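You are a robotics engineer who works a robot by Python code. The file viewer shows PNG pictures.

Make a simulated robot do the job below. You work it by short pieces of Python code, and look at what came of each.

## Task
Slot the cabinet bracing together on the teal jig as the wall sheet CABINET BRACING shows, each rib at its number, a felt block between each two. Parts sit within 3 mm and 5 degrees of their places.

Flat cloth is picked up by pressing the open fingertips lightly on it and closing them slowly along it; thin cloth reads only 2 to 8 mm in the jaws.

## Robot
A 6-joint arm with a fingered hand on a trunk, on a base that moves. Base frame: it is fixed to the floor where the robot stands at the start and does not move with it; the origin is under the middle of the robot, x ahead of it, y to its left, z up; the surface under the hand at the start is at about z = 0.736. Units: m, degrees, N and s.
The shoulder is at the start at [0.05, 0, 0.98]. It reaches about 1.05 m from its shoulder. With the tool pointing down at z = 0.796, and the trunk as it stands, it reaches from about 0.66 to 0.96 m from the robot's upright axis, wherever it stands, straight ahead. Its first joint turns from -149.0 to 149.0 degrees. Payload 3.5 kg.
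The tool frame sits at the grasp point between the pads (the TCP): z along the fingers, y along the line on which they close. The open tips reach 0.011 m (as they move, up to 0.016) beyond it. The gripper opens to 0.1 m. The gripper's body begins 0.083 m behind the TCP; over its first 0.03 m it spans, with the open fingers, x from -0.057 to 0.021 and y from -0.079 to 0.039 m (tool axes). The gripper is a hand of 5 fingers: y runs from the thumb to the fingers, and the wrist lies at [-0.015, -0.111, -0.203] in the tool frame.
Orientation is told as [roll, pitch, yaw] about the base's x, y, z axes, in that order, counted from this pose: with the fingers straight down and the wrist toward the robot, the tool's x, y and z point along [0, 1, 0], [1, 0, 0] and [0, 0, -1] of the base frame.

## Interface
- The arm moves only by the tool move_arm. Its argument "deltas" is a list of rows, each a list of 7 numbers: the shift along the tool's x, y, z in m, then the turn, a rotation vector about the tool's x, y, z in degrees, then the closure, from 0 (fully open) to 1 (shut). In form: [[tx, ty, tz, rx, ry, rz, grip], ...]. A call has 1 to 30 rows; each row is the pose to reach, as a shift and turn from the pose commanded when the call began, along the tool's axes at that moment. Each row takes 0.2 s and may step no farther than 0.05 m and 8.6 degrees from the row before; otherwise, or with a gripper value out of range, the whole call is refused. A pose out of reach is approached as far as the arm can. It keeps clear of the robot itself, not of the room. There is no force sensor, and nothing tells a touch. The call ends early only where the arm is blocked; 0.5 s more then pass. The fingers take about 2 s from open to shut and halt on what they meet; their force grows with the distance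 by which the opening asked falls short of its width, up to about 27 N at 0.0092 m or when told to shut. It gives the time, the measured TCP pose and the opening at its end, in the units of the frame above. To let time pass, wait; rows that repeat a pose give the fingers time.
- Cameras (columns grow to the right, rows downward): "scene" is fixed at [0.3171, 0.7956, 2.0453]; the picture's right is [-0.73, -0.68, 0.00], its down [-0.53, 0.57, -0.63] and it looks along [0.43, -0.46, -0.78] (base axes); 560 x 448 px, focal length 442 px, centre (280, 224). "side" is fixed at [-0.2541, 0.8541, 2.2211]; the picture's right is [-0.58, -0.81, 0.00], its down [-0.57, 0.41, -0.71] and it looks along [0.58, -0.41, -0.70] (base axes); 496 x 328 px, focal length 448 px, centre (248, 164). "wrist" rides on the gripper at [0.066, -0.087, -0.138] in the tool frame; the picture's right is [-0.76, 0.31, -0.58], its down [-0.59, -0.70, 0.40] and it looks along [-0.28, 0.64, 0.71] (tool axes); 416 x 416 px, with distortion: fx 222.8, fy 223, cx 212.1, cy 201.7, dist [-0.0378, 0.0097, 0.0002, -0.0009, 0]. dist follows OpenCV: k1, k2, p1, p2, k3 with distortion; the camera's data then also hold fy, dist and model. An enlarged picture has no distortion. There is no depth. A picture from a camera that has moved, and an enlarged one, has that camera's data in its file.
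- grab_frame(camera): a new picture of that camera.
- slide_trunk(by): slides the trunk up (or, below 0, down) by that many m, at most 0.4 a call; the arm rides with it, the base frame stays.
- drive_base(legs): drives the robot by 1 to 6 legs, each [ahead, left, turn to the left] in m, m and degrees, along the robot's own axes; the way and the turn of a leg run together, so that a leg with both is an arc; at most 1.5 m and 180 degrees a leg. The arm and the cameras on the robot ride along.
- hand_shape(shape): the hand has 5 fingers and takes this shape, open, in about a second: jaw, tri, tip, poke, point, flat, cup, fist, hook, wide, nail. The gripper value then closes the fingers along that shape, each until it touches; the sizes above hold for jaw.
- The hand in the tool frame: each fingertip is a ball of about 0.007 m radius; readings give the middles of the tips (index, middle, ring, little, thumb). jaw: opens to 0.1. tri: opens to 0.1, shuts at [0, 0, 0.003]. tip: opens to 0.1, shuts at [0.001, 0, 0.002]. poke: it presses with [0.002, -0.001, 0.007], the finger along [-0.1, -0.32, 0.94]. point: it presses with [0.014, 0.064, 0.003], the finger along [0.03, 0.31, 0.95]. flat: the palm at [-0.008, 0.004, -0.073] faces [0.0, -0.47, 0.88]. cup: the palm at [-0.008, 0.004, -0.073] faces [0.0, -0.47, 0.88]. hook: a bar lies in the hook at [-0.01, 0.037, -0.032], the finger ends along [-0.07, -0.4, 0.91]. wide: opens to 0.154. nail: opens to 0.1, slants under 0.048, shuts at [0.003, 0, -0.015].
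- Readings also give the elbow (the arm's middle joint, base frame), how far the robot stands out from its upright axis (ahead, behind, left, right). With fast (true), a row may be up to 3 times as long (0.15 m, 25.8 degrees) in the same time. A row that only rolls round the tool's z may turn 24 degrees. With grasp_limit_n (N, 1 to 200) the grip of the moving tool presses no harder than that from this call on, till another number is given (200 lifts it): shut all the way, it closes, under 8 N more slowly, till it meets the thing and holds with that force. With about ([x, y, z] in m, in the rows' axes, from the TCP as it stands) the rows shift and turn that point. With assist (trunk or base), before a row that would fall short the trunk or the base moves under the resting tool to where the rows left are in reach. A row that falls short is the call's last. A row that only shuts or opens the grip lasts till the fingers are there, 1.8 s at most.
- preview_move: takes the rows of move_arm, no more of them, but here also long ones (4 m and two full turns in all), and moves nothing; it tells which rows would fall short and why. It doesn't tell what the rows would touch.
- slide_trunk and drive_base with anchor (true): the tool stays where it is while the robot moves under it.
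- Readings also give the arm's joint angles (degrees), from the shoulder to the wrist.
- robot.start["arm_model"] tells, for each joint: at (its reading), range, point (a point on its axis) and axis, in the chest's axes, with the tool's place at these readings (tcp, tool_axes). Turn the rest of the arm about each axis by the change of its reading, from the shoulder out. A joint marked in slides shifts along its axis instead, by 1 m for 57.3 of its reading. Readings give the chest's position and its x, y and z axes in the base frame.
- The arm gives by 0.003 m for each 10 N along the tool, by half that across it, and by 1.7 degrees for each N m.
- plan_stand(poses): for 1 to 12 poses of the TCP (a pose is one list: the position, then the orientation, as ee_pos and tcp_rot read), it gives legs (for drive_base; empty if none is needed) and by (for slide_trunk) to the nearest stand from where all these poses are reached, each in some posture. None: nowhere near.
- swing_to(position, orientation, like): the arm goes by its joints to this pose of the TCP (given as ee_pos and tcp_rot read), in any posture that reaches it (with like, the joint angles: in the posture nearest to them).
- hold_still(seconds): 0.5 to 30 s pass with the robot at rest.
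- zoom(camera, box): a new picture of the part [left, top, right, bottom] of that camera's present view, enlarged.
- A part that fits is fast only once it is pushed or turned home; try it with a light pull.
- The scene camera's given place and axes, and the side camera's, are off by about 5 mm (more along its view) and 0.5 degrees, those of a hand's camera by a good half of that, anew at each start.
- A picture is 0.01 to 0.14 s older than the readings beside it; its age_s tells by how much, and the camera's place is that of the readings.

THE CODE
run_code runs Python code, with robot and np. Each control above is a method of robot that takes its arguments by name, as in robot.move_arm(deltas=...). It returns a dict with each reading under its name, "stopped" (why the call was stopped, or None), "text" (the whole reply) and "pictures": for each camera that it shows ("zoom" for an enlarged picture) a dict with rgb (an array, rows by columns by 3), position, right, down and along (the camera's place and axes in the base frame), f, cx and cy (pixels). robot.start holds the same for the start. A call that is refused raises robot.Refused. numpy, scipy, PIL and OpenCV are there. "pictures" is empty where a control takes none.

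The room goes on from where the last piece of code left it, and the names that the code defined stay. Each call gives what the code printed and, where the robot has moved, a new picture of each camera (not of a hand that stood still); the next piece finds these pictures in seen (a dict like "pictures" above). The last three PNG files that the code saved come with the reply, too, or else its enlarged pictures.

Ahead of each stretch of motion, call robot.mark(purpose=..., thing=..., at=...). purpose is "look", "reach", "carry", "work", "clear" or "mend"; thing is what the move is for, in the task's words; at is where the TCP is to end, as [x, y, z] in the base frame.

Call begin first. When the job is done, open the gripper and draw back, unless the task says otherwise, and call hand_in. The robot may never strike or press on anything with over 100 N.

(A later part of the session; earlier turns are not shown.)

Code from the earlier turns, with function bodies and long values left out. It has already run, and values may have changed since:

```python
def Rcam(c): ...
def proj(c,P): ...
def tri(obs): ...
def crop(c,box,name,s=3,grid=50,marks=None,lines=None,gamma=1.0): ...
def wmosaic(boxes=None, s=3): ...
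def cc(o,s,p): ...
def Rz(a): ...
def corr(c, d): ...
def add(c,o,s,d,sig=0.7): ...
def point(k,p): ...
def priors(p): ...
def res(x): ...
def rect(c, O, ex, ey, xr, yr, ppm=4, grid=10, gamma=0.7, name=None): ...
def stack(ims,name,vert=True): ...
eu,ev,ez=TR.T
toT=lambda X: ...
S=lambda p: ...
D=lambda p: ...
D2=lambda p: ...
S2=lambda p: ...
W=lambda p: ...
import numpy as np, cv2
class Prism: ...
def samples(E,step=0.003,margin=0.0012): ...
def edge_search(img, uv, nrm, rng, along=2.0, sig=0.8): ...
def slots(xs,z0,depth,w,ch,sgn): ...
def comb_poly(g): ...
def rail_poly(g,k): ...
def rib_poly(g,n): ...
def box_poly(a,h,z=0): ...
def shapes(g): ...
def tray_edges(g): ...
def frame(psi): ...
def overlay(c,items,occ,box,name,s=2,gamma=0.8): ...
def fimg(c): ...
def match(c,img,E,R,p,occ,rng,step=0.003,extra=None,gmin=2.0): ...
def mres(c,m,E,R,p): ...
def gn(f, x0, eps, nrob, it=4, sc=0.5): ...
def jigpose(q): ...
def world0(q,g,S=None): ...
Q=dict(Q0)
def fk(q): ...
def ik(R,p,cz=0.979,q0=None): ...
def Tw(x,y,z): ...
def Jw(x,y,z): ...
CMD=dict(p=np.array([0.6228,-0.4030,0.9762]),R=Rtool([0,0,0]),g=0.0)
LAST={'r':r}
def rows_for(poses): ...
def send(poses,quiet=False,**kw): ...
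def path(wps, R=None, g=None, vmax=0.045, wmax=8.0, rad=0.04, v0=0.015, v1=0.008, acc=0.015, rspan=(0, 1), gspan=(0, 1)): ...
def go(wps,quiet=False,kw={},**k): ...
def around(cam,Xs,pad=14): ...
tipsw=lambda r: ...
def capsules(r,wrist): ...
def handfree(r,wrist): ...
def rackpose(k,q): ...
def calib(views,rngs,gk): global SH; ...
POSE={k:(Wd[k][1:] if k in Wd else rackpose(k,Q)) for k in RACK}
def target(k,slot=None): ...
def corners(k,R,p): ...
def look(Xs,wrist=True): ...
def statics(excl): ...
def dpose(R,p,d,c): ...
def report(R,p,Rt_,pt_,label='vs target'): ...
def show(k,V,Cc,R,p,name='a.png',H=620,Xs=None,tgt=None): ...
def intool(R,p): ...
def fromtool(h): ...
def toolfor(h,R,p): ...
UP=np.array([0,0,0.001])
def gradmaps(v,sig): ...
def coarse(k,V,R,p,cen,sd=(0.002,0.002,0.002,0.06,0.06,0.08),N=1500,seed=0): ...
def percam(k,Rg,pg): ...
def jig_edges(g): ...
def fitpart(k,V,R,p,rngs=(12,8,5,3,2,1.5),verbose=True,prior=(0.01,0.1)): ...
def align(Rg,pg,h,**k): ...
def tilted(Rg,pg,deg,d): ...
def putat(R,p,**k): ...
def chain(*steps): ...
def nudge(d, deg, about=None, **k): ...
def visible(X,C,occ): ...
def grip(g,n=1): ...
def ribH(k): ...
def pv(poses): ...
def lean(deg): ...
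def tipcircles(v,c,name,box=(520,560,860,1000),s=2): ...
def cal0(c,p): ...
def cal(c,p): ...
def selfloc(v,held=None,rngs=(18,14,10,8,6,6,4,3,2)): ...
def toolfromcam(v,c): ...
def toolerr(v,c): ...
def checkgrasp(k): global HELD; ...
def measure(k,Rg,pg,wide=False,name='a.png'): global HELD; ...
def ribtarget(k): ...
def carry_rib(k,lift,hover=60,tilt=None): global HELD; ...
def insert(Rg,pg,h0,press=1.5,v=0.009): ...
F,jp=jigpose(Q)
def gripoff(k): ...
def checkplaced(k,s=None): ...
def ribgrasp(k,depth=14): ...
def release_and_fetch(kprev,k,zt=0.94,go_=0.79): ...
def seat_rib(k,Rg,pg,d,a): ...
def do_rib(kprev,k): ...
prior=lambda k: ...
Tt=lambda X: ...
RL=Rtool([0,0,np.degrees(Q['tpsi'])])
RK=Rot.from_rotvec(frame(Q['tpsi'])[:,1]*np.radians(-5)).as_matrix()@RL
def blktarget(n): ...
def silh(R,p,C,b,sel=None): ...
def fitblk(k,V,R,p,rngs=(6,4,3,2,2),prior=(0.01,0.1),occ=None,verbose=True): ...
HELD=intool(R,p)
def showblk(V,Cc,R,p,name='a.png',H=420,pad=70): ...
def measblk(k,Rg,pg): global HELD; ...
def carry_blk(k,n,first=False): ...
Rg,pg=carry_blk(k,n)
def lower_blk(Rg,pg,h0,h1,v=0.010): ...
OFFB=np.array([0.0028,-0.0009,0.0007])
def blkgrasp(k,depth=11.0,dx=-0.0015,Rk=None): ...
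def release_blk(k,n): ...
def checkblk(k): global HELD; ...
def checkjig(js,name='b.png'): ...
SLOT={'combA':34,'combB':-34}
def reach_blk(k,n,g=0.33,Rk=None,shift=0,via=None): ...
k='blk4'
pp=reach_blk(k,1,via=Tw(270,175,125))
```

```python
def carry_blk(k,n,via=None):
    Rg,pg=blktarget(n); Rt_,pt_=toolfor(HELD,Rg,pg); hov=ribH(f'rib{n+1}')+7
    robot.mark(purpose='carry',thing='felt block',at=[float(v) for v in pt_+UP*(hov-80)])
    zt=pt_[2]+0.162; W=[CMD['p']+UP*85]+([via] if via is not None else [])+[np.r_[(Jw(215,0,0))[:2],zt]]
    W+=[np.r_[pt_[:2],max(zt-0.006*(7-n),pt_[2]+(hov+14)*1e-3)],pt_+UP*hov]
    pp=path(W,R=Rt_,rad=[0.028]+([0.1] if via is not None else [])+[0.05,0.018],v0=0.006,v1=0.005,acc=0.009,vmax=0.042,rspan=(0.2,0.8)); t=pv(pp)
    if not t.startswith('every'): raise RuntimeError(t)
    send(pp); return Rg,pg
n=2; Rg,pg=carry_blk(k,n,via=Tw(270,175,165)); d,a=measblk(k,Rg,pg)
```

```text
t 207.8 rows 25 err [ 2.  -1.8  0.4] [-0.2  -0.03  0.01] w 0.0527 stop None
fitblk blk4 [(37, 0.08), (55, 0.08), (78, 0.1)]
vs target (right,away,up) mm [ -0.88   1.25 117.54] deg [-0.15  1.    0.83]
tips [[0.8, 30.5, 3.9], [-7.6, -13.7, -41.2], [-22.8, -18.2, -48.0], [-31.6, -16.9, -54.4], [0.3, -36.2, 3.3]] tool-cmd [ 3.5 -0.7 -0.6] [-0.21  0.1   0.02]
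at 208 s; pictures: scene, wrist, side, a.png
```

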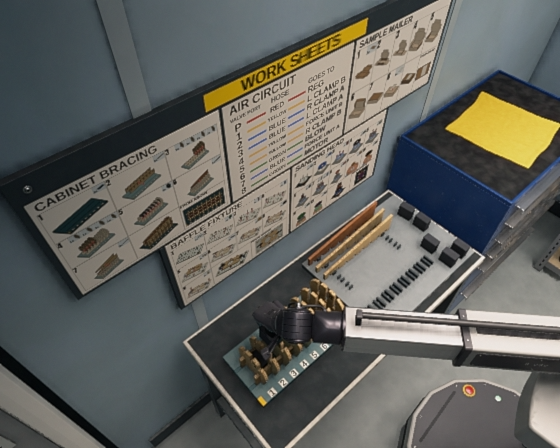

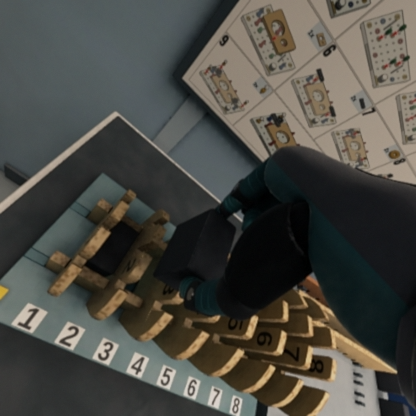

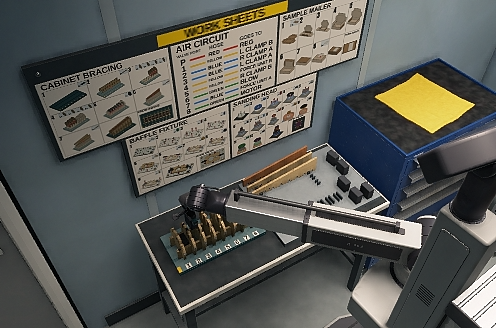

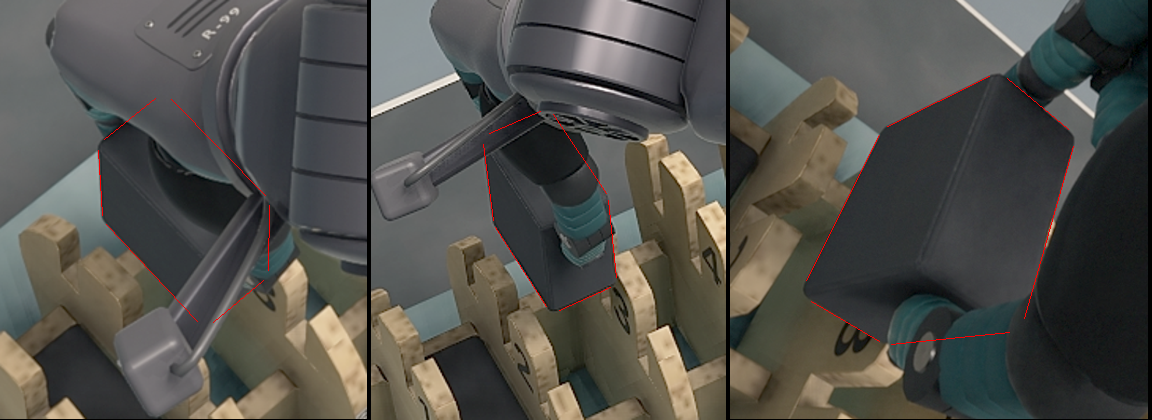

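```python
def deep_check(k,Rg,pg):
    # the block is mostly hidden: carry its in-hand pose over from the hover view, then test the visible edges
    v0,c0=LAST['V'][2],LAST['Cc'][2]; Rr=Rcam(c0)@LAST['R']; pr_=Rcam(c0)@(LAST['p']-c0['position'])
    V=look(corners(k,*fromtool(HELD))); c,nr,e=selfloc(V[2],(k,)+fromtool(HELD)); R,p=Rcam(c).T@Rr,c['position']+Rcam(c).T@pr_
    d,a=report(R,p,Rg,pg,'if unmoved in hand'); toolerr(V[2],c); showblk(V,[cal(v,Q) for v in V],R,p,H=380)
    print((np.array(LAST['r']['fingertips'])[[0,4]]*1000).round(1).tolist()); return d,a
def lower_all(k,n,Rg,pg):
    T=ribH(f'rib{n+1}')+1; send(lower_blk(Rg,pg,T+3,T-75,v=0.012)); return deep_check(k,Rg,pg)
lower_all(k,n,Rg,pg)
```

```text
t 210.6 rows 12 err [ 0.2 -0.4  0.5] [-0.11 -0.17  0.05] w 0.0541 stop None
if unmoved in hand (right,away,up) mm [ 0.22 -0.15 37.47] deg [ 0.19 -0.02 -0.  ]
tool-cmd [ 3.2 -0.9 -0.7] [-0.24 -0.09  0.01]
[[-0.3, 31.0, 3.8], [0.1, -34.3, 2.7]]
at 211 s; pictures: scene, wrist, side, a.png
```

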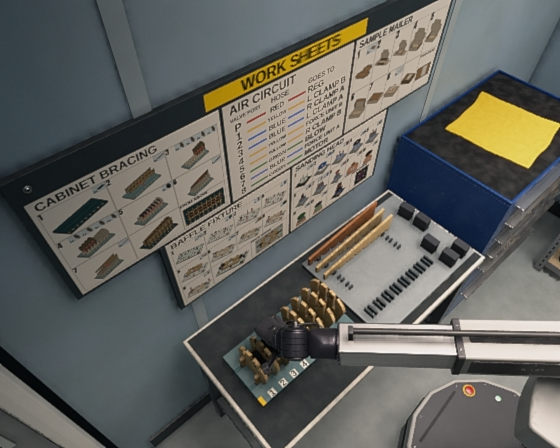

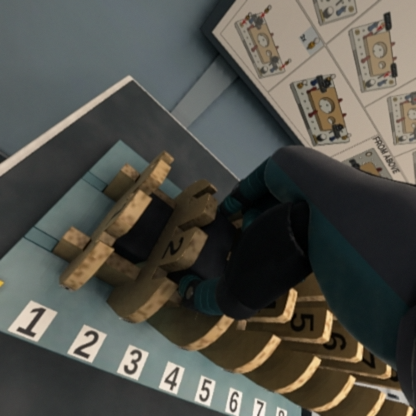

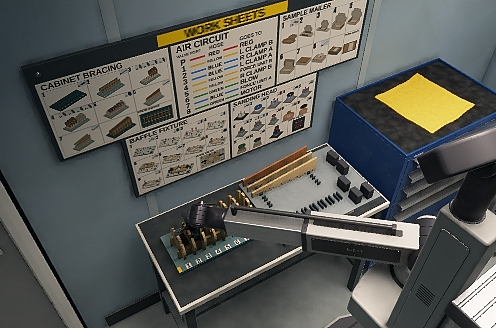

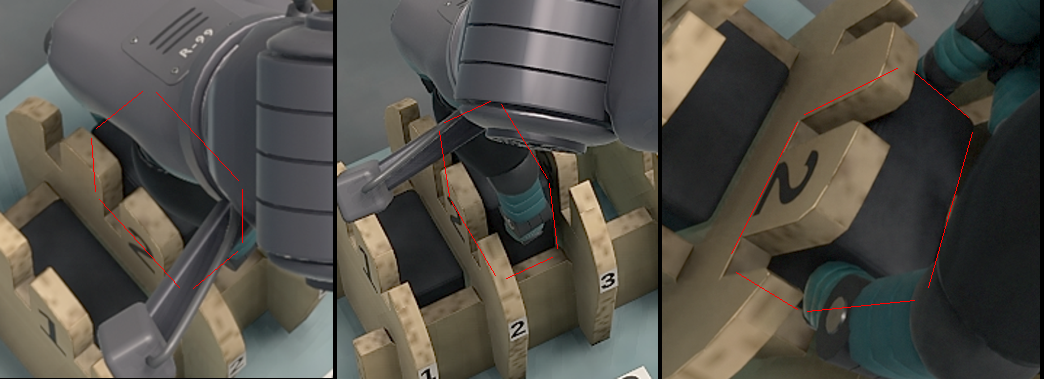

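```python
release_blk(k,n)
TE=np.array([0.0032,-0.0009,-0.0005]); tipcmd=lambda x,y,z:Jw(x,y,z)-RK@np.array([-0.0005,-0.0025,0.003])-TE
robot.mark(purpose='mend',thing='rib 3',at=[float(v) for v in tipcmd(-50.5,0,103)])
pp=chain(lambda:path([np.r_[CMD['p'][:2],Q['jz']+0.135],tipcmd(-42,0,132),tipcmd(-42,0,103)],R=RK,g=0.80,rad=0.012,v0=0.012,v1=0.005,acc=0.004,vmax=0.014,gspan=(0.3,0.75)),
         lambda:path([tipcmd(-50.5,0,103)],v0=0.004,v1=0.002,acc=0.002))
send(pp,grasp_limit_n=200)
V=look(corners('rib3',*POSE['rib3'])); c,nr,e=selfloc(V[2]); toolerr(V[2],c)
R_,p_=coarse('rib3',V,*target('rib3'),Jw(-63,0,25),sd=(0.0005,0.0005,0.001,0.02,0.02,0.005),N=400)
R_,p_,Cc,q=fitpart('rib3',V,R_,p_,rngs=(5,4,3,2,1.5)); report(R_,p_,*target('rib3')); show('rib3',V,Cc,R_,p_,H=420)
```

```text
t 215.0 rows 13 err [ 2.7 -0.6  1.4] [0.02 0.2  0.08] w 0.0192 stop None
tool-cmd [ 3.3 -0.6 -0.1] [-0.13  0.32  0.04]
fit rib3 [(227, 0.21), (188, 0.3), (292, 0.27)] wfix [-0. -0.  0.] [ 0.01 -0.   -0.  ]
vs target (right,away,up) mm [0.92 0.04 0.77] deg [ 0.02 -1.13 -0.03]
at 215 s; pictures: scene, wrist, side, a.png
```

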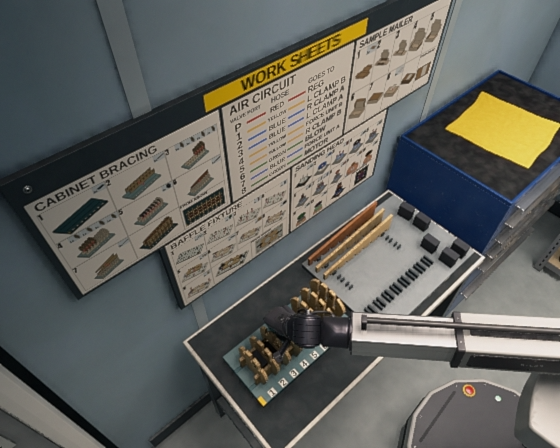

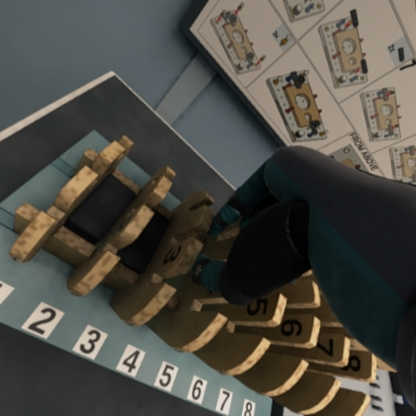

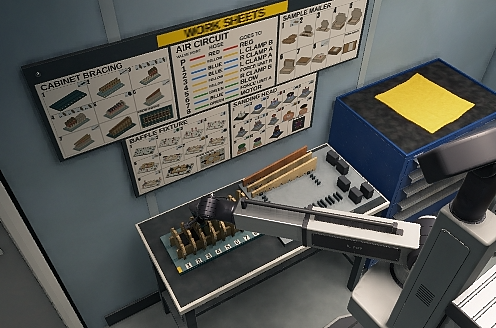

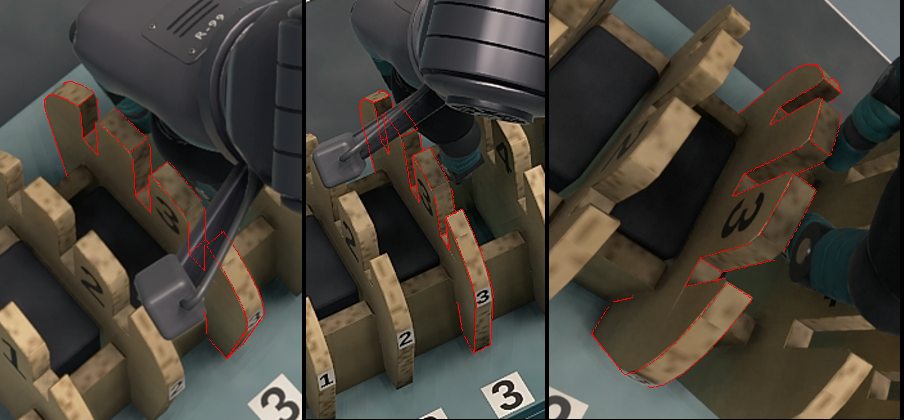

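```python
POSE['rib3']=(R_,p_); k='blk2'; OFFB=np.array([0.0026,-0.0009,0.0])
pgr=blkgrasp(k)-eu*0.0016
robot.mark(purpose='reach',thing='felt block',at=[float(v) for v in pgr])
pp=path([tipcmd(-45,0,108),tipcmd(-43,0,150),Jw(165,0,ribH('rib8')+32),pgr+UP*65,pgr+UP*26],R=RK,g=0.42,rad=[0.004,0.018,0.05,0.03],v0=0.006,v1=0.005,acc=0.010,gspan=(0.2,0.6)); t=pv(pp); print(t)
send(pp); V=look(corners(k,*POSE[k])); c,nr,e=selfloc(V[2]); e=toolerr(V[2],c); Rt_,pt_=toolfromcam(V[2],c)
for j in ('blk0','blk2'):
    R,p,Cc,q=fitblk(j,V,*POSE[j]); report(R,p,*POSE[j],j); print(Tt(p))
    if j=='blk0': POSE[j]=(R,p)
ft=np.array(LAST['r']['fingertips']); print(ft[[0,4]],'index at',Tt(pt_+Rt_@(ft[0]+[-0.0005,-0.0015,0])),'thumb at',Tt(pt_+Rt_@(ft[4]+[-0.0005,-0.0015,0])))
ims=[tipcircles(V[2],c,None,(450,520,850,1100),1.0)]
for v in V[:2]:
    cs_=cal(v,Q); L=[]
    for t in ft[[0,4]]:
        X=pt_+Rt_@(t+[-0.0005,-0.0015,0]); u=proj(cs_,X); rad=cs_['f']*0.007/((X-cs_['position'])@cs_['along']); a=np.linspace(0,2*np.pi,25); q=u+rad*np.c_[np.cos(a),np.sin(a)]; L+=[(q[i],q[i+1],(255,255,0)) for i in range(24)]
    u=proj(cs_,CMD['p']); ims.append(crop(v,[u[0]-100,u[1]-80,u[0]+100,u[1]+100],None,3.2,0,lines=L,gamma=0.55))
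stack(ims,'a.png',False); checkjig(['rib2','rib3','rib4'],None)
```

```text
every row is in reach
t 220.3 rows 22 err [ 1.8 -1.4 -0.6] [0.02 0.2  0.08] w 0.0561 stop None
tool-cmd [ 2.1 -1.3 -1.1] [0.01 0.46 0.02]
fitblk blk0 [(127, 0.11), (98, 0.07), (81, 0.23)]
blk0 (right,away,up) mm [ 0.11  0.32 -0.29] deg [ 0.16 -0.03  0.47]
[443.3149 270.6182  -0.0922]
fitblk blk2 [(133, 0.07), (104, 0.11), (115, 0.15)]
blk2 (right,away,up) mm [-0.2  -0.08  0.27] deg [ 0.4  -0.24  0.31]
[444.8025 199.917    0.0508]
[[ 0.0003  0.036   0.0046]
 [-0.0003 -0.0367  0.0034]] index at [444.2517 235.1752  66.7244] thumb at [444.7741 162.4879  68.5604]
rib2 (right,away,up) mm [ 0.06 -0.21  0.93] deg [ 0.02 -0.02 -0.09]
rib3 (right,away,up) mm [0.89 0.13 0.76] deg [ 0.07 -0.08 -0.  ]
rib4 (right,away,up) mm [0.23 0.11 0.71] deg [ 0.1  -0.02 -0.04]
at 220 s; pictures: scene, wrist, side, a.png
```

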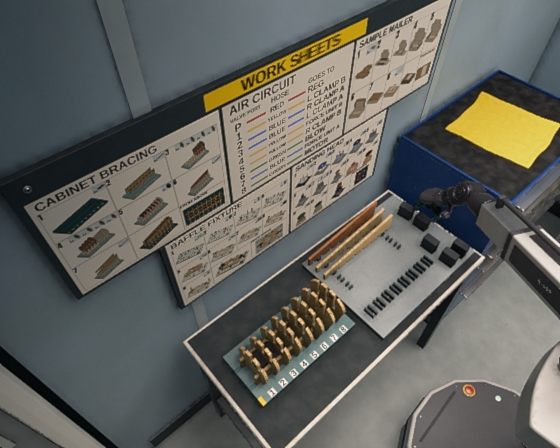

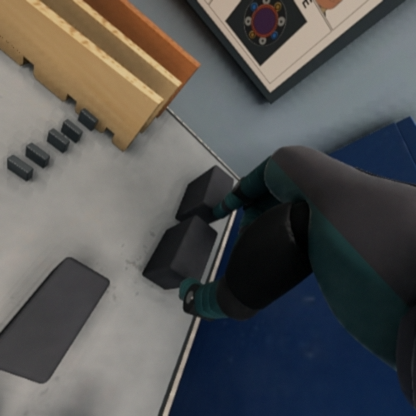

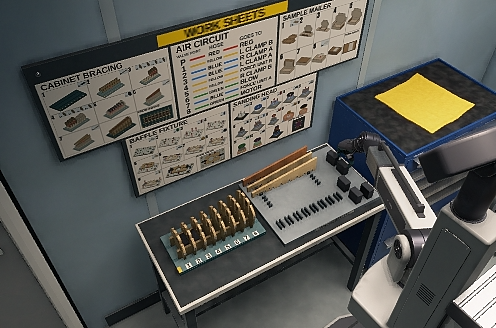

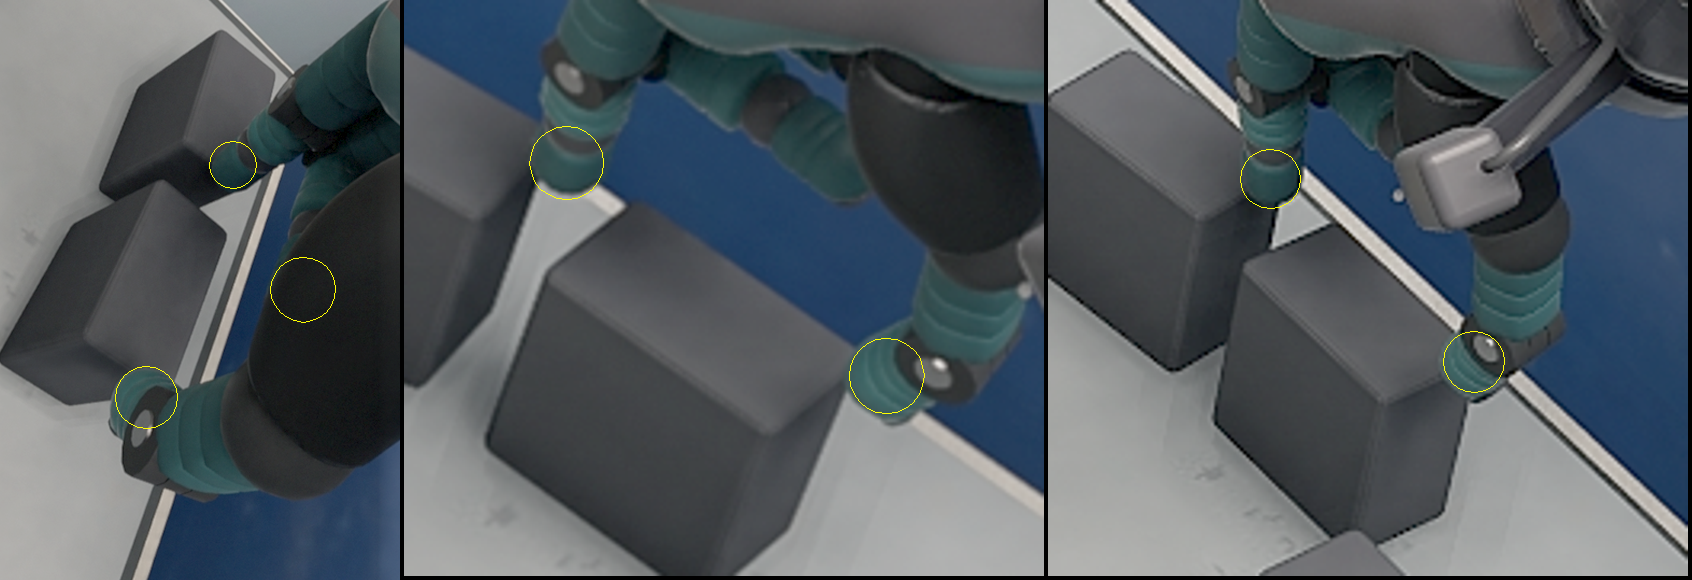

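```python
send(path([CMD['p']-UP*23],v0=0.005,v1=0.004,acc=0.003)); send(grip(0.51),grasp_limit_n=3); d,a=checkblk(k)
R,p,Cc,q=fitblk('blk0',LAST['V'],*POSE['blk0']); report(R,p,*POSE['blk0'],'blk0')
```

```text
t 221.4 rows 4 err [ 3.2 -0.7 -0.6] [0.13 0.29 0.08] w 0.0561 stop None
t 222.3 rows 1 err [ 3.2 -0.5 -0.2] [0.13 0.29 0.08] w 0.0502 stop None
tool-cmd [ 3.2 -0.8 -0.4] [0.02 0.39 0.03]
fitblk blk2 [(105, 0.12), (80, 0.1), (84, 0.18)]
vs rack (right,away,up) mm [-0.06 -1.6   0.24] deg [ 1.02 -0.51  0.6 ]
[[-0.3, 31.2, 4.1], [0.7, -34.3, 3.3]] 0.0502
fitblk blk0 [(107, 0.11), (89, 0.09), (71, 0.24)]
blk0 (right,away,up) mm [-0.    0.16 -0.02] deg [-0.03  0.04 -0.15]
at 222 s; pictures: scene, wrist, side, a.png
```

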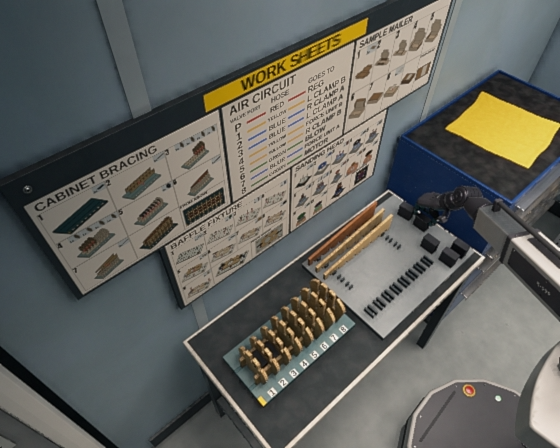

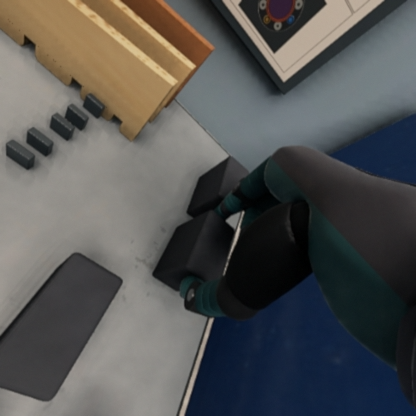

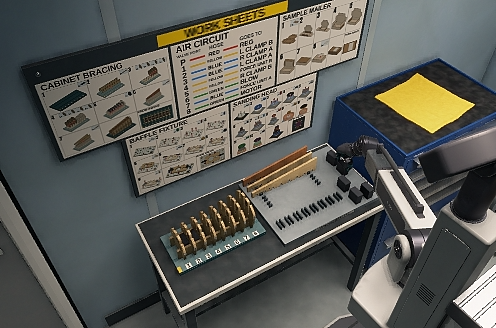

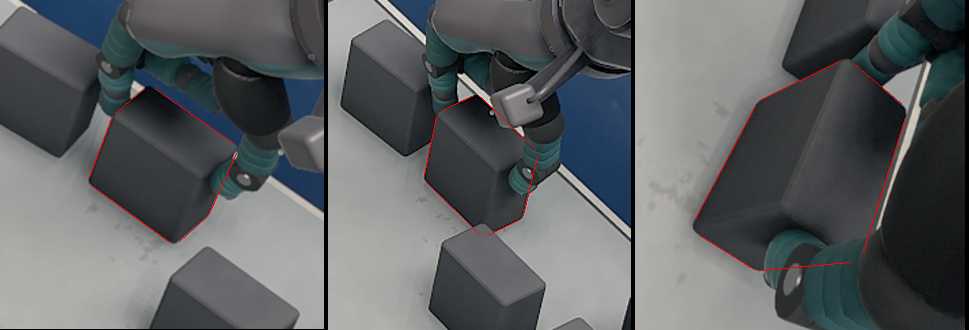

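```python
def deliver(k,n,via=None):
    Rg,pg=carry_blk(k,n,via); d,a=measblk(k,Rg,pg)
    if np.abs(d[:2]).max()>5 or np.abs(a).max()>4: print('look first'); return Rg,pg
    lower_all(k,n,Rg,pg); return Rg,pg
n=3; Rg,pg=deliver(k,n)
```

```text
t 228.1 rows 24 err [3.2 0.3 1.1] [-0.18  0.2   0.06] w 0.0514 stop None
fitblk blk2 [(34, 0.1), (64, 0.08), (76, 0.11)]
vs target (right,away,up) mm [ -0.31   2.43 124.12] deg [ 0.07  0.   -0.33]
tips [[-0.3, 31.2, 4.1], [-8.1, -14.3, -40.9], [-23.6, -18.1, -47.1], [-32.0, -17.1, -54.8], [0.7, -34.3, 3.3]] tool-cmd [ 5.  -0.7 -0.4] [-0.16  0.12  0.1 ]
t 230.8 rows 12 err [ 1.2 -0.7  0.4] [-0.19  0.13 -0.27] w 0.0513 stop None
if unmoved in hand (right,away,up) mm [ 0.46 -1.51 43.9 ] deg [ 0.05  0.01 -0.31]
tool-cmd [ 3.5 -1.  -0.1] [-0.16  0.06 -0.21]
[[0.0, 30.3, 4.2], [0.7, -34.3, 3.3]]
at 231 s; pictures: scene, wrist, side, a.png
```

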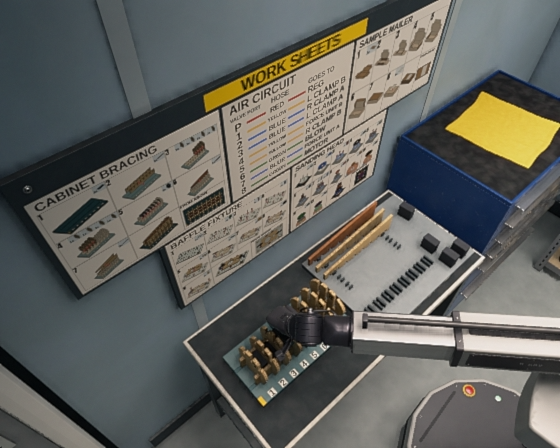

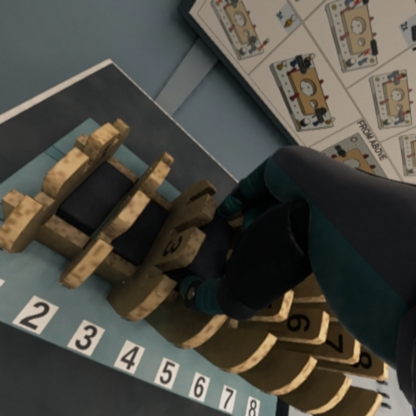

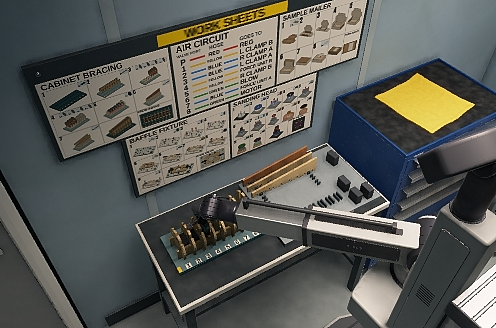

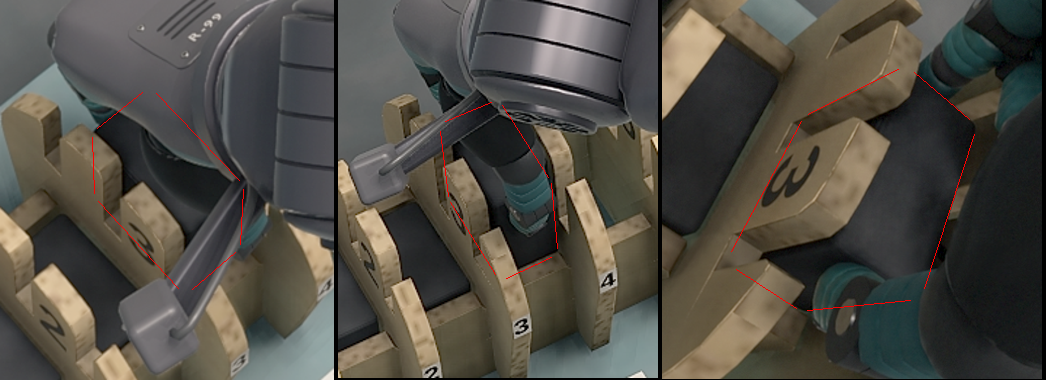

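```python
send(nudge([-0.3,1.3,-1.0],[0,0,0]),quiet=True)
release_blk(k,n); k='blk0'; OFFB=np.array([0.0028,-0.0009,0.0])
psi=np.arctan2(*(POSE[k][0]@rackpose(k,Q)[0].T)[[1,0],0]); print(np.degrees(psi))
pp=reach_blk(k,n,Rk=Rz(psi)@RK,via=Tw(330,215,135)); send(pp); send(grip(0.51)); d,a=checkblk(k); VJ=checkjig(['rib3','rib4','rib5'])
```

```text
7.067186186083287
t 238.8 rows 23 err [ 3.6  1.5 -0.5] [-0.2  -0.01 -0.09] w 0.0668 stop None
t 240.1 rows 1 err [ 3.6  1.5 -0.5] [-0.2  -0.01 -0.09] w 0.0532 stop None
tool-cmd [ 3.5  0.9 -0.4] [-0.12  0.22 -0.13]
fitblk blk0 [(83, 0.16), (86, 0.13), (81, 0.14)]
vs rack (right,away,up) mm [-0.87  0.35  0.34] deg [0.18 0.3  0.05]
[[0.9, 30.9, 4.0], [0.0, -34.8, 2.9]] 0.0532
rib3 (right,away,up) mm [0.84 0.14 0.75] deg [ 0.08 -0.02 -0.03]
rib4 (right,away,up) mm [0.26 0.14 0.7 ] deg [ 0.11 -0.04 -0.01]
rib5 (right,away,up) mm [0.2  0.32 0.84] deg [ 0.12  0.01 -0.03]
at 240 s; pictures: scene, wrist, side, a.png, b.png
```

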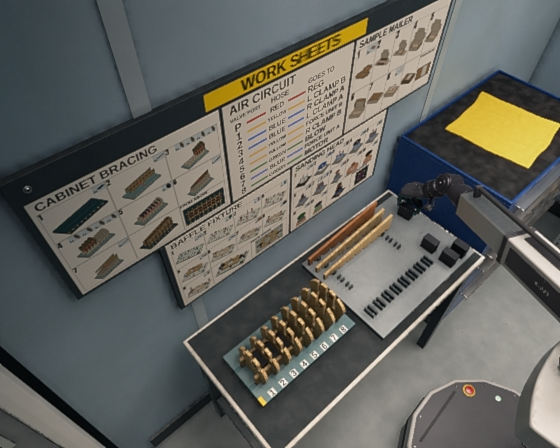

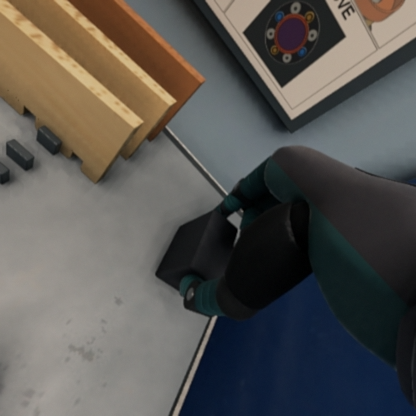

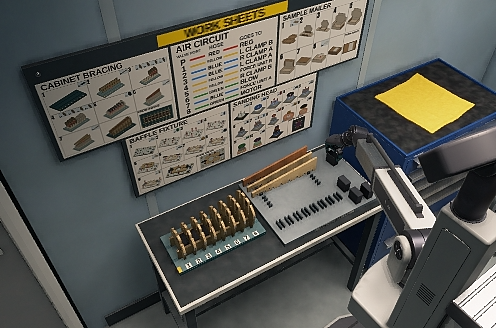

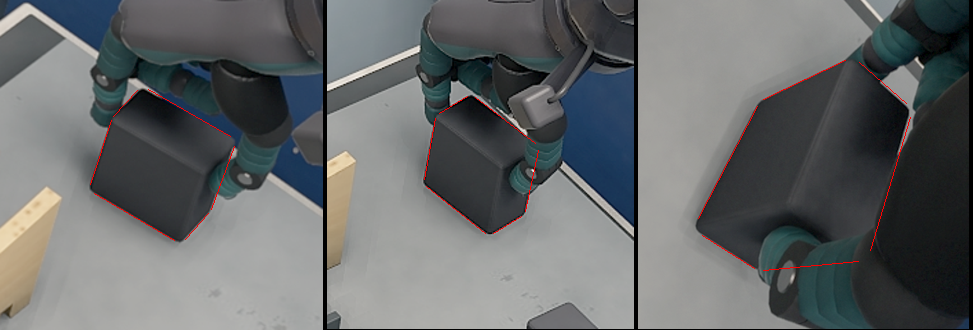

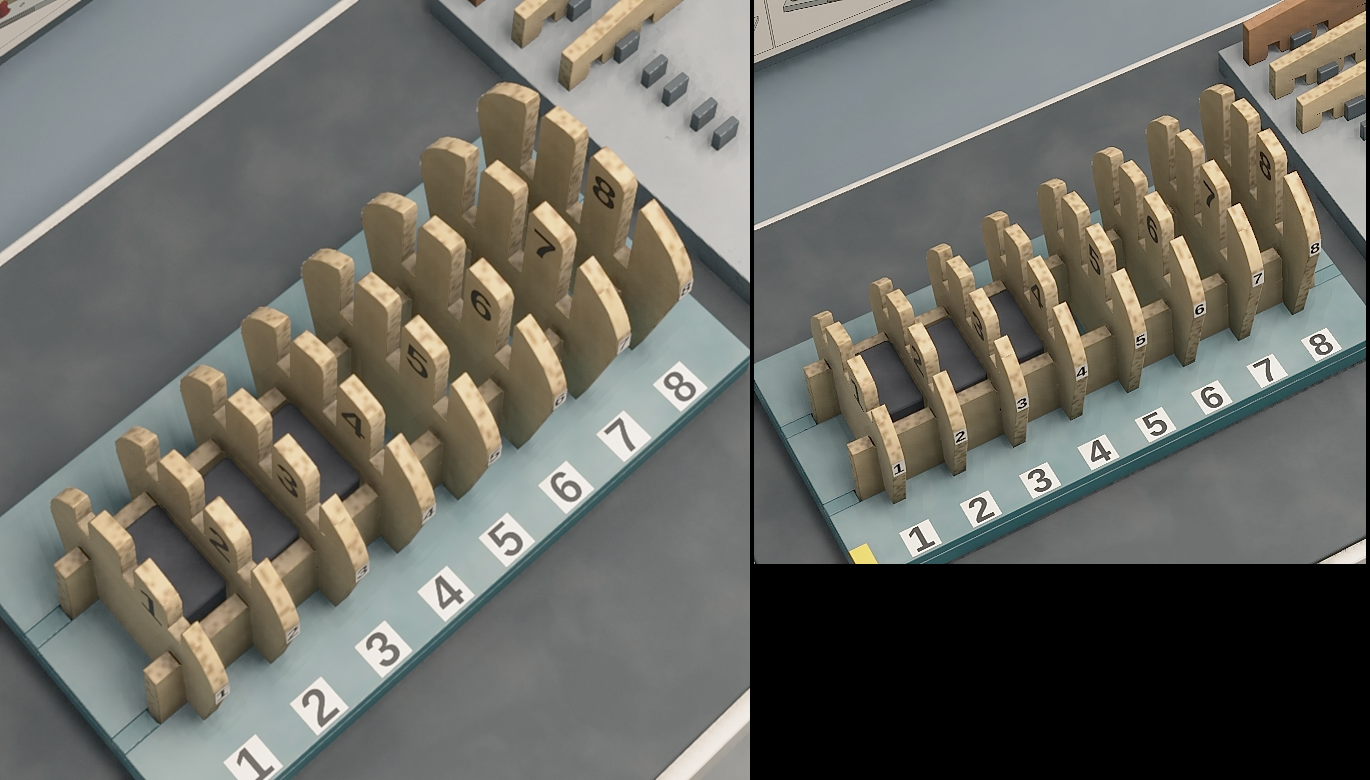

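```python
n=4; Rg,pg=deliver(k,n)
```

```text
t 245.6 rows 23 err [ 0.6 -0.7  0.9] [ 0.31 -0.2  -0.19] w 0.0526 stop None
fitblk blk0 [(40, 0.12), (52, 0.18), (75, 0.12)]
vs target (right,away,up) mm [  1.72  -0.04 130.  ] deg [ 0.63 -0.    0.3 ]
tips [[-0.2, 31.2, 3.4], [-9.2, -14.1, -40.2], [-23.2, -17.9, -49.0], [-31.9, -17.1, -56.4], [0.0, -34.8, 2.9]] tool-cmd [ 2.7 -0.7  0.1] [ 0.22 -0.06 -0.16]
t 248.5 rows 12 err [ 0.9 -2.8 -0.6] [ 0.02 -0.11  0.11] w 0.0511 stop None
if unmoved in hand (right,away,up) mm [ 0.8  -0.01 48.71] deg [-0.02 -0.11  0.3 ]
tool-cmd [ 2.6 -1.4 -0.8] [ 0.11 -0.03  0.14]
[[1.7, 31.9, 3.6], [-1.4, -33.9, 2.6]]
at 248 s; pictures: scene, wrist, side, a.png
```

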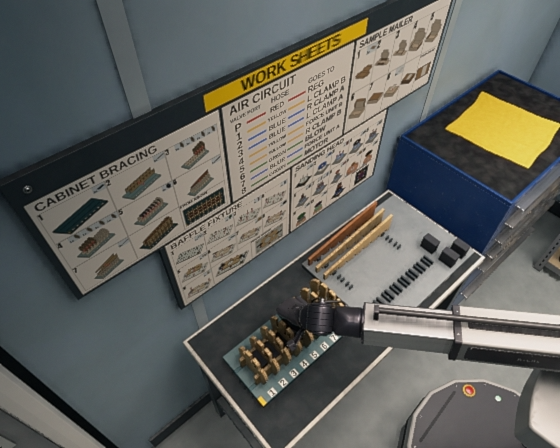

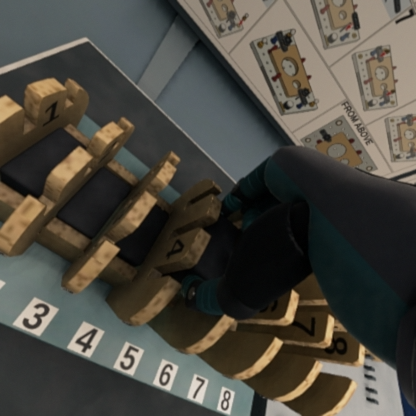

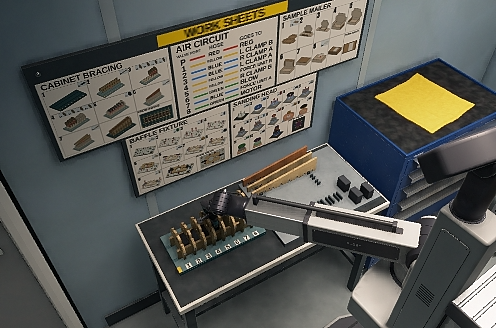

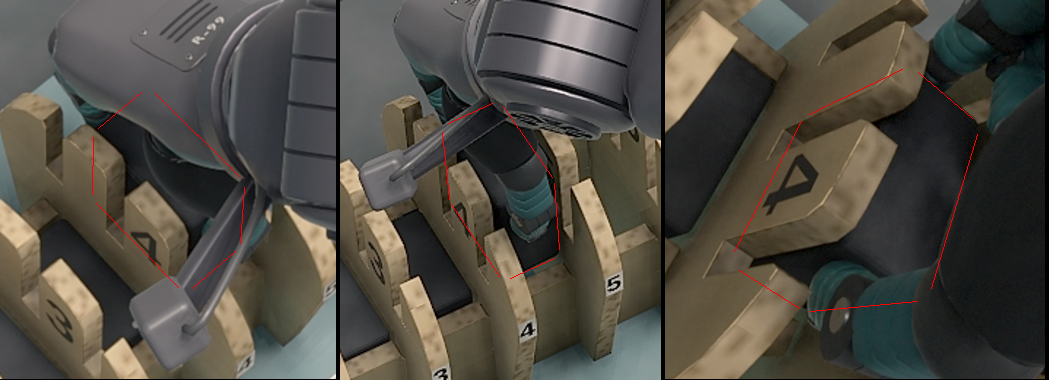

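```python
for cz in (0.73,0.75,0.77):
    print(cz,[f'{nm}:{ik(R_,p_,cz)[3]:.1f}' for nm,R_,p_ in (('b5',RK,blkgrasp('blk5')+OFFB),('b6',RK,blkgrasp('blk6')+OFFB),('p56',RK,Jw(42,0,205)),('spine',RL,Tw(203,350,200)),('railfar',RL,Jw(21,34,205)))])
release_blk(k,n); k='blk3'
robot.mark(purpose='reach',thing='felt block',at=[float(v) for v in blkgrasp(k)])
pp=path([np.r_[CMD['p'][:2],Q['jz']+0.16],Jw(165,0,ribH('rib8')+32),Tw(290,185,120)],R=RK,g=0.33,rad=[0.018,0.05],v0=0.012,v1=0.01,acc=0.010,rspan=(0.15,0.8)); t=pv(pp); print(t)
send(pp); r=robot.slide_trunk(by=-0.395,anchor=True); LAST['r']=r; print(r['text']); print(CMD['p'])
v=wmosaic(); v['r']=r; c,nr,e=selfloc(v); print(nr,e); toolerr(v,c); VJ=checkjig(['rib4','rib5'])
```

```text
0.73 ['b5:1.2', 'b6:2.8', 'p56:16.0', 'spine:18.3', 'railfar:17.4']
0.75 ['b5:0.6', 'b6:2.2', 'p56:15.3', 'spine:17.7', 'railfar:16.7']
0.77 ['b5:0.0', 'b6:1.7', 'p56:14.7', 'spine:17.1', 'railfar:16.1']
every row is in reach
t 254.4 rows 17 err [ 2.9 -1.9 -0.6] [-0.01 -0.1   0.08] w 0.0672 stop None
clock: 261.1
ee_pos: [0.6593, -0.1667, 0.8796]
tcp_rot: [-5.0, -0.1, -4.9]
gripper_width: 0.0672
shape: tip
fingertips: [[-0.0001, 0.0402, 0.0033], [-0.0091, -0.0119, -0.0321], [-0.0229, -0.0165, -0.0413], [-0.0328, -0.0164, -0.0488], [0.0003, -0.041, 0.0034]]
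joint angles: [17.2, 122.0, 0.0, 7.8, 3.5, -84.7, -13.1]
elbow: [0.4669, -0.1324, 1.0296]
trunk travel left (down, up): [-0.25, 0.46]
robot x, y, heading: [-0.0005, 0.002, -0.4]
stands out: [0.708, 0.312, 0.31, 0.31]
chest position: [-0.0006, 0.0006, 0.7553]
chest axes: [[1.0, 0.0, 0.0007], [0.0, 1.0, -0.0003], [-0.0007, 0.0003, 1.0]]
[ 0.6562 -0.1658  0.8786]
550 0.2558609817532812
tool-cmd [ 4.2 -0.6  0.6] [ 0.   -0.02  0.08]
rib4 (right,away,up) mm [0.24 0.13 0.72] deg [ 0.11 -0.03 -0.01]
rib5 (right,away,up) mm [0.24 0.34 0.9 ] deg [ 0.14 -0.02  0.01]
at 261 s; pictures: scene, wrist, side, b.png
```

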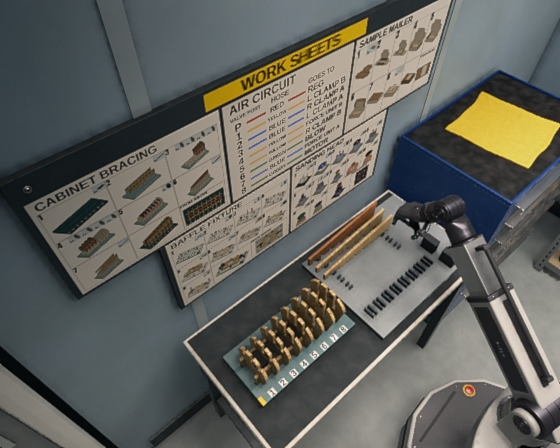

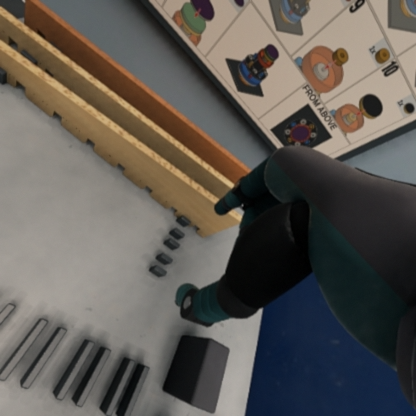

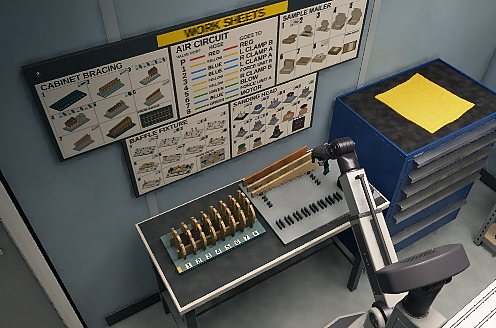

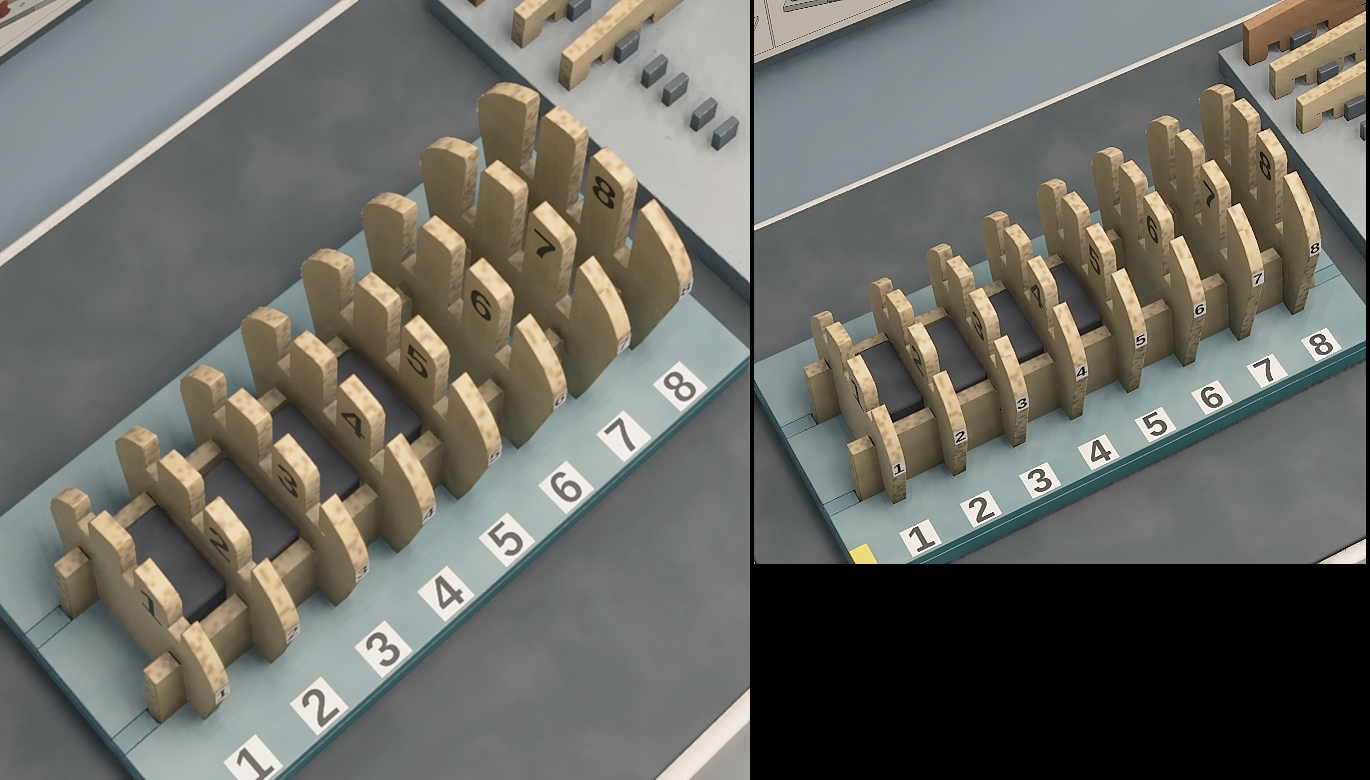

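```python
OFFB=np.array([0.0035,-0.0007,0.0004]); pgr=blkgrasp(k)
pp=path([pgr+UP*50,pgr],R=RK,g=0.33,rad=0.03,v0=0.012,v1=0.005,acc=0.008); print(pv(pp))
send(pp); send(grip(0.51),grasp_limit_n=3); d,a=checkblk(k)
```

```text
every row is in reach
t 263.2 rows 8 err [ 2.7 -1.9 -0.2] [-0.01 -0.1   0.08] w 0.0672 stop None
t 264.7 rows 1 err [ 2.7 -1.8 -0.2] [-0.01 -0.1   0.08] w 0.053 stop None
tool-cmd [ 4.5 -1.5  0.9] [0.13 0.13 0.1 ]
fitblk blk3 [(97, 0.06), (74, 0.06), (75, 0.19)]
vs rack (right,away,up) mm [ 0.71  0.8  -0.32] deg [ 0.69 -0.81  0.62]
[[-0.8, 30.3, 4.3], [0.1, -35.7, 2.8]] 0.053
at 265 s; pictures: scene, wrist, side, a.png
```

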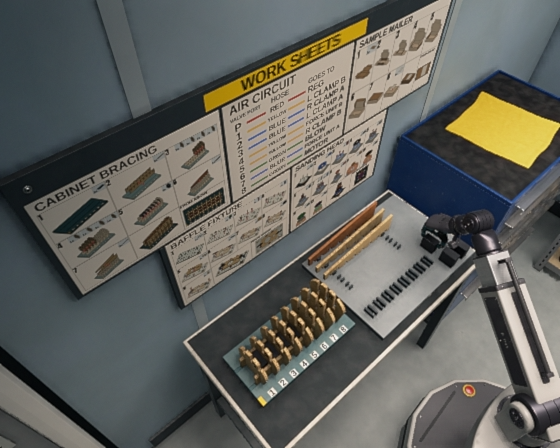

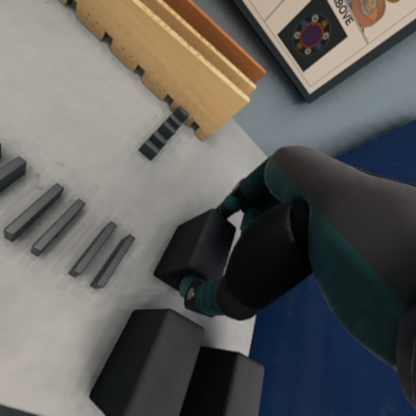

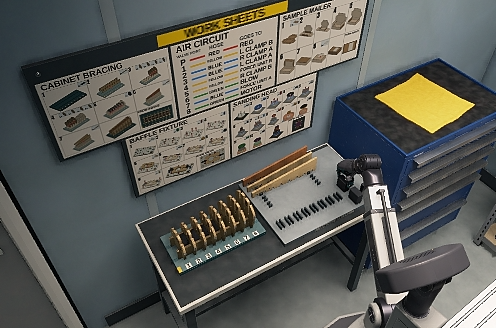

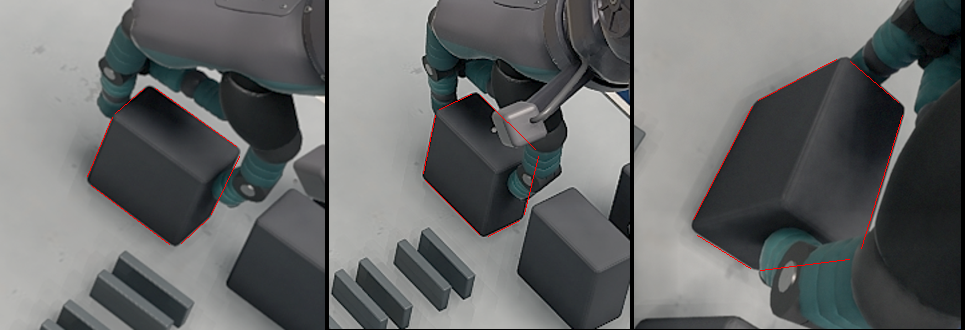

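```python
def lower_all(k,n,Rg,pg):
    T=ribH(f'rib{n+1}')+1; send(lower_blk(Rg,pg,T+3,T-78,v=0.012)); return deep_check(k,Rg,pg)
n=5; Rg,pg=deliver(k,n)
```

```text
t 269.4 rows 21 err [ 2.1 -0.7  0.2] [ 0.08 -0.1   0.18] w 0.0506 stop None
fitblk blk3 [(39, 0.07), (51, 0.17), (75, 0.16)]
vs target (right,away,up) mm [ -1.72  -0.46 135.07] deg [-0.04  0.7  -0.18]
tips [[-0.8, 30.3, 4.3], [-7.7, -14.5, -40.3], [-23.2, -19.3, -48.5], [-32.1, -17.3, -55.7], [0.1, -35.7, 2.8]] tool-cmd [ 3.9 -0.4 -0.5] [-0.    0.06  0.2 ]
t 272.5 rows 11 err [ 2.1 -1.3  0.6] [-0.02 -0.14  0.01] w 0.0506 stop None
if unmoved in hand (right,away,up) mm [ 0.52  0.69 52.34] deg [ 0.   -0.02 -0.18]
tool-cmd [ 4.5 -1.  -0.7] [-0.02  0.06  0.02]
[[-0.8, 30.3, 4.3], [0.1, -35.7, 2.8]]
at 273 s; pictures: scene, wrist, side, a.png
```

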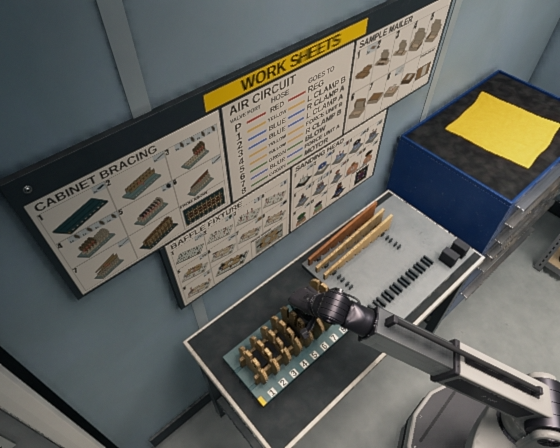

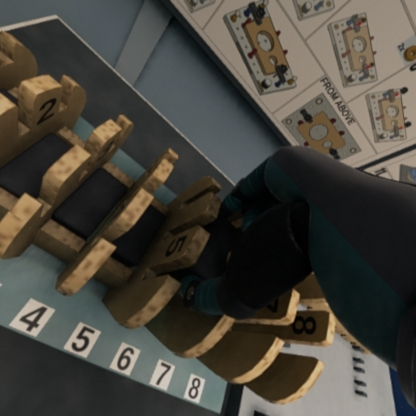

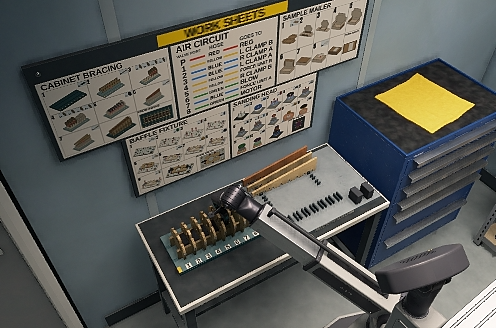

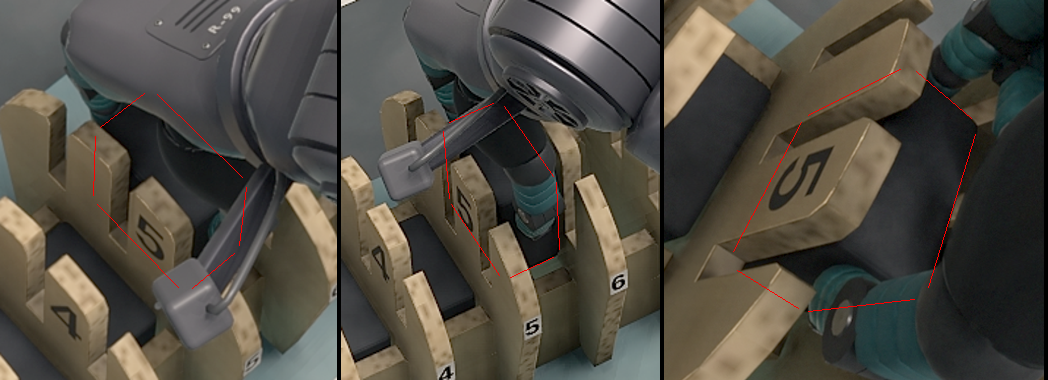

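```python
stack([rect(cal(v,Q),Jw(0,0,55),F[:,0],F[:,1],(-160,60),(-50,50),ppm=4,gamma=0.5) for v in VJ],'a.png',False)
for j,m in (('blk1',1),('blk4',2),('blk2',3),('blk0',4)):
    R,p,_,q=fitblk(j,VJ+[LAST['V'][2]],*POSE[j],prior=(0.002,0.01),verbose=False); report(R,p,*blktarget(m),j+str(q))
```

```text
blk1[(50, 0.09), (49, 0.1), (8, 0.1)] (right,away,up) mm [-0.47  1.91 -0.01] deg [-0.03  0.05 -0.32]
blk4[(42, 0.12), (45, 0.09), (56, 0.23)] (right,away,up) mm [-0.75  1.21  0.02] deg [-0.08  0.03  0.78]
blk2[(45, 0.21), (42, 0.26), (80, 0.55)] (right,away,up) mm [-0.75  1.2   0.3 ] deg [ 0.03 -0.18  0.03]
blk0[(43, 0.41), (40, 0.27), (59, 0.36)] (right,away,up) mm [ 0.27  1.23 -0.62] deg [ 0.13 -0.11 -0.23]
at 273 s; pictures: a.png
```

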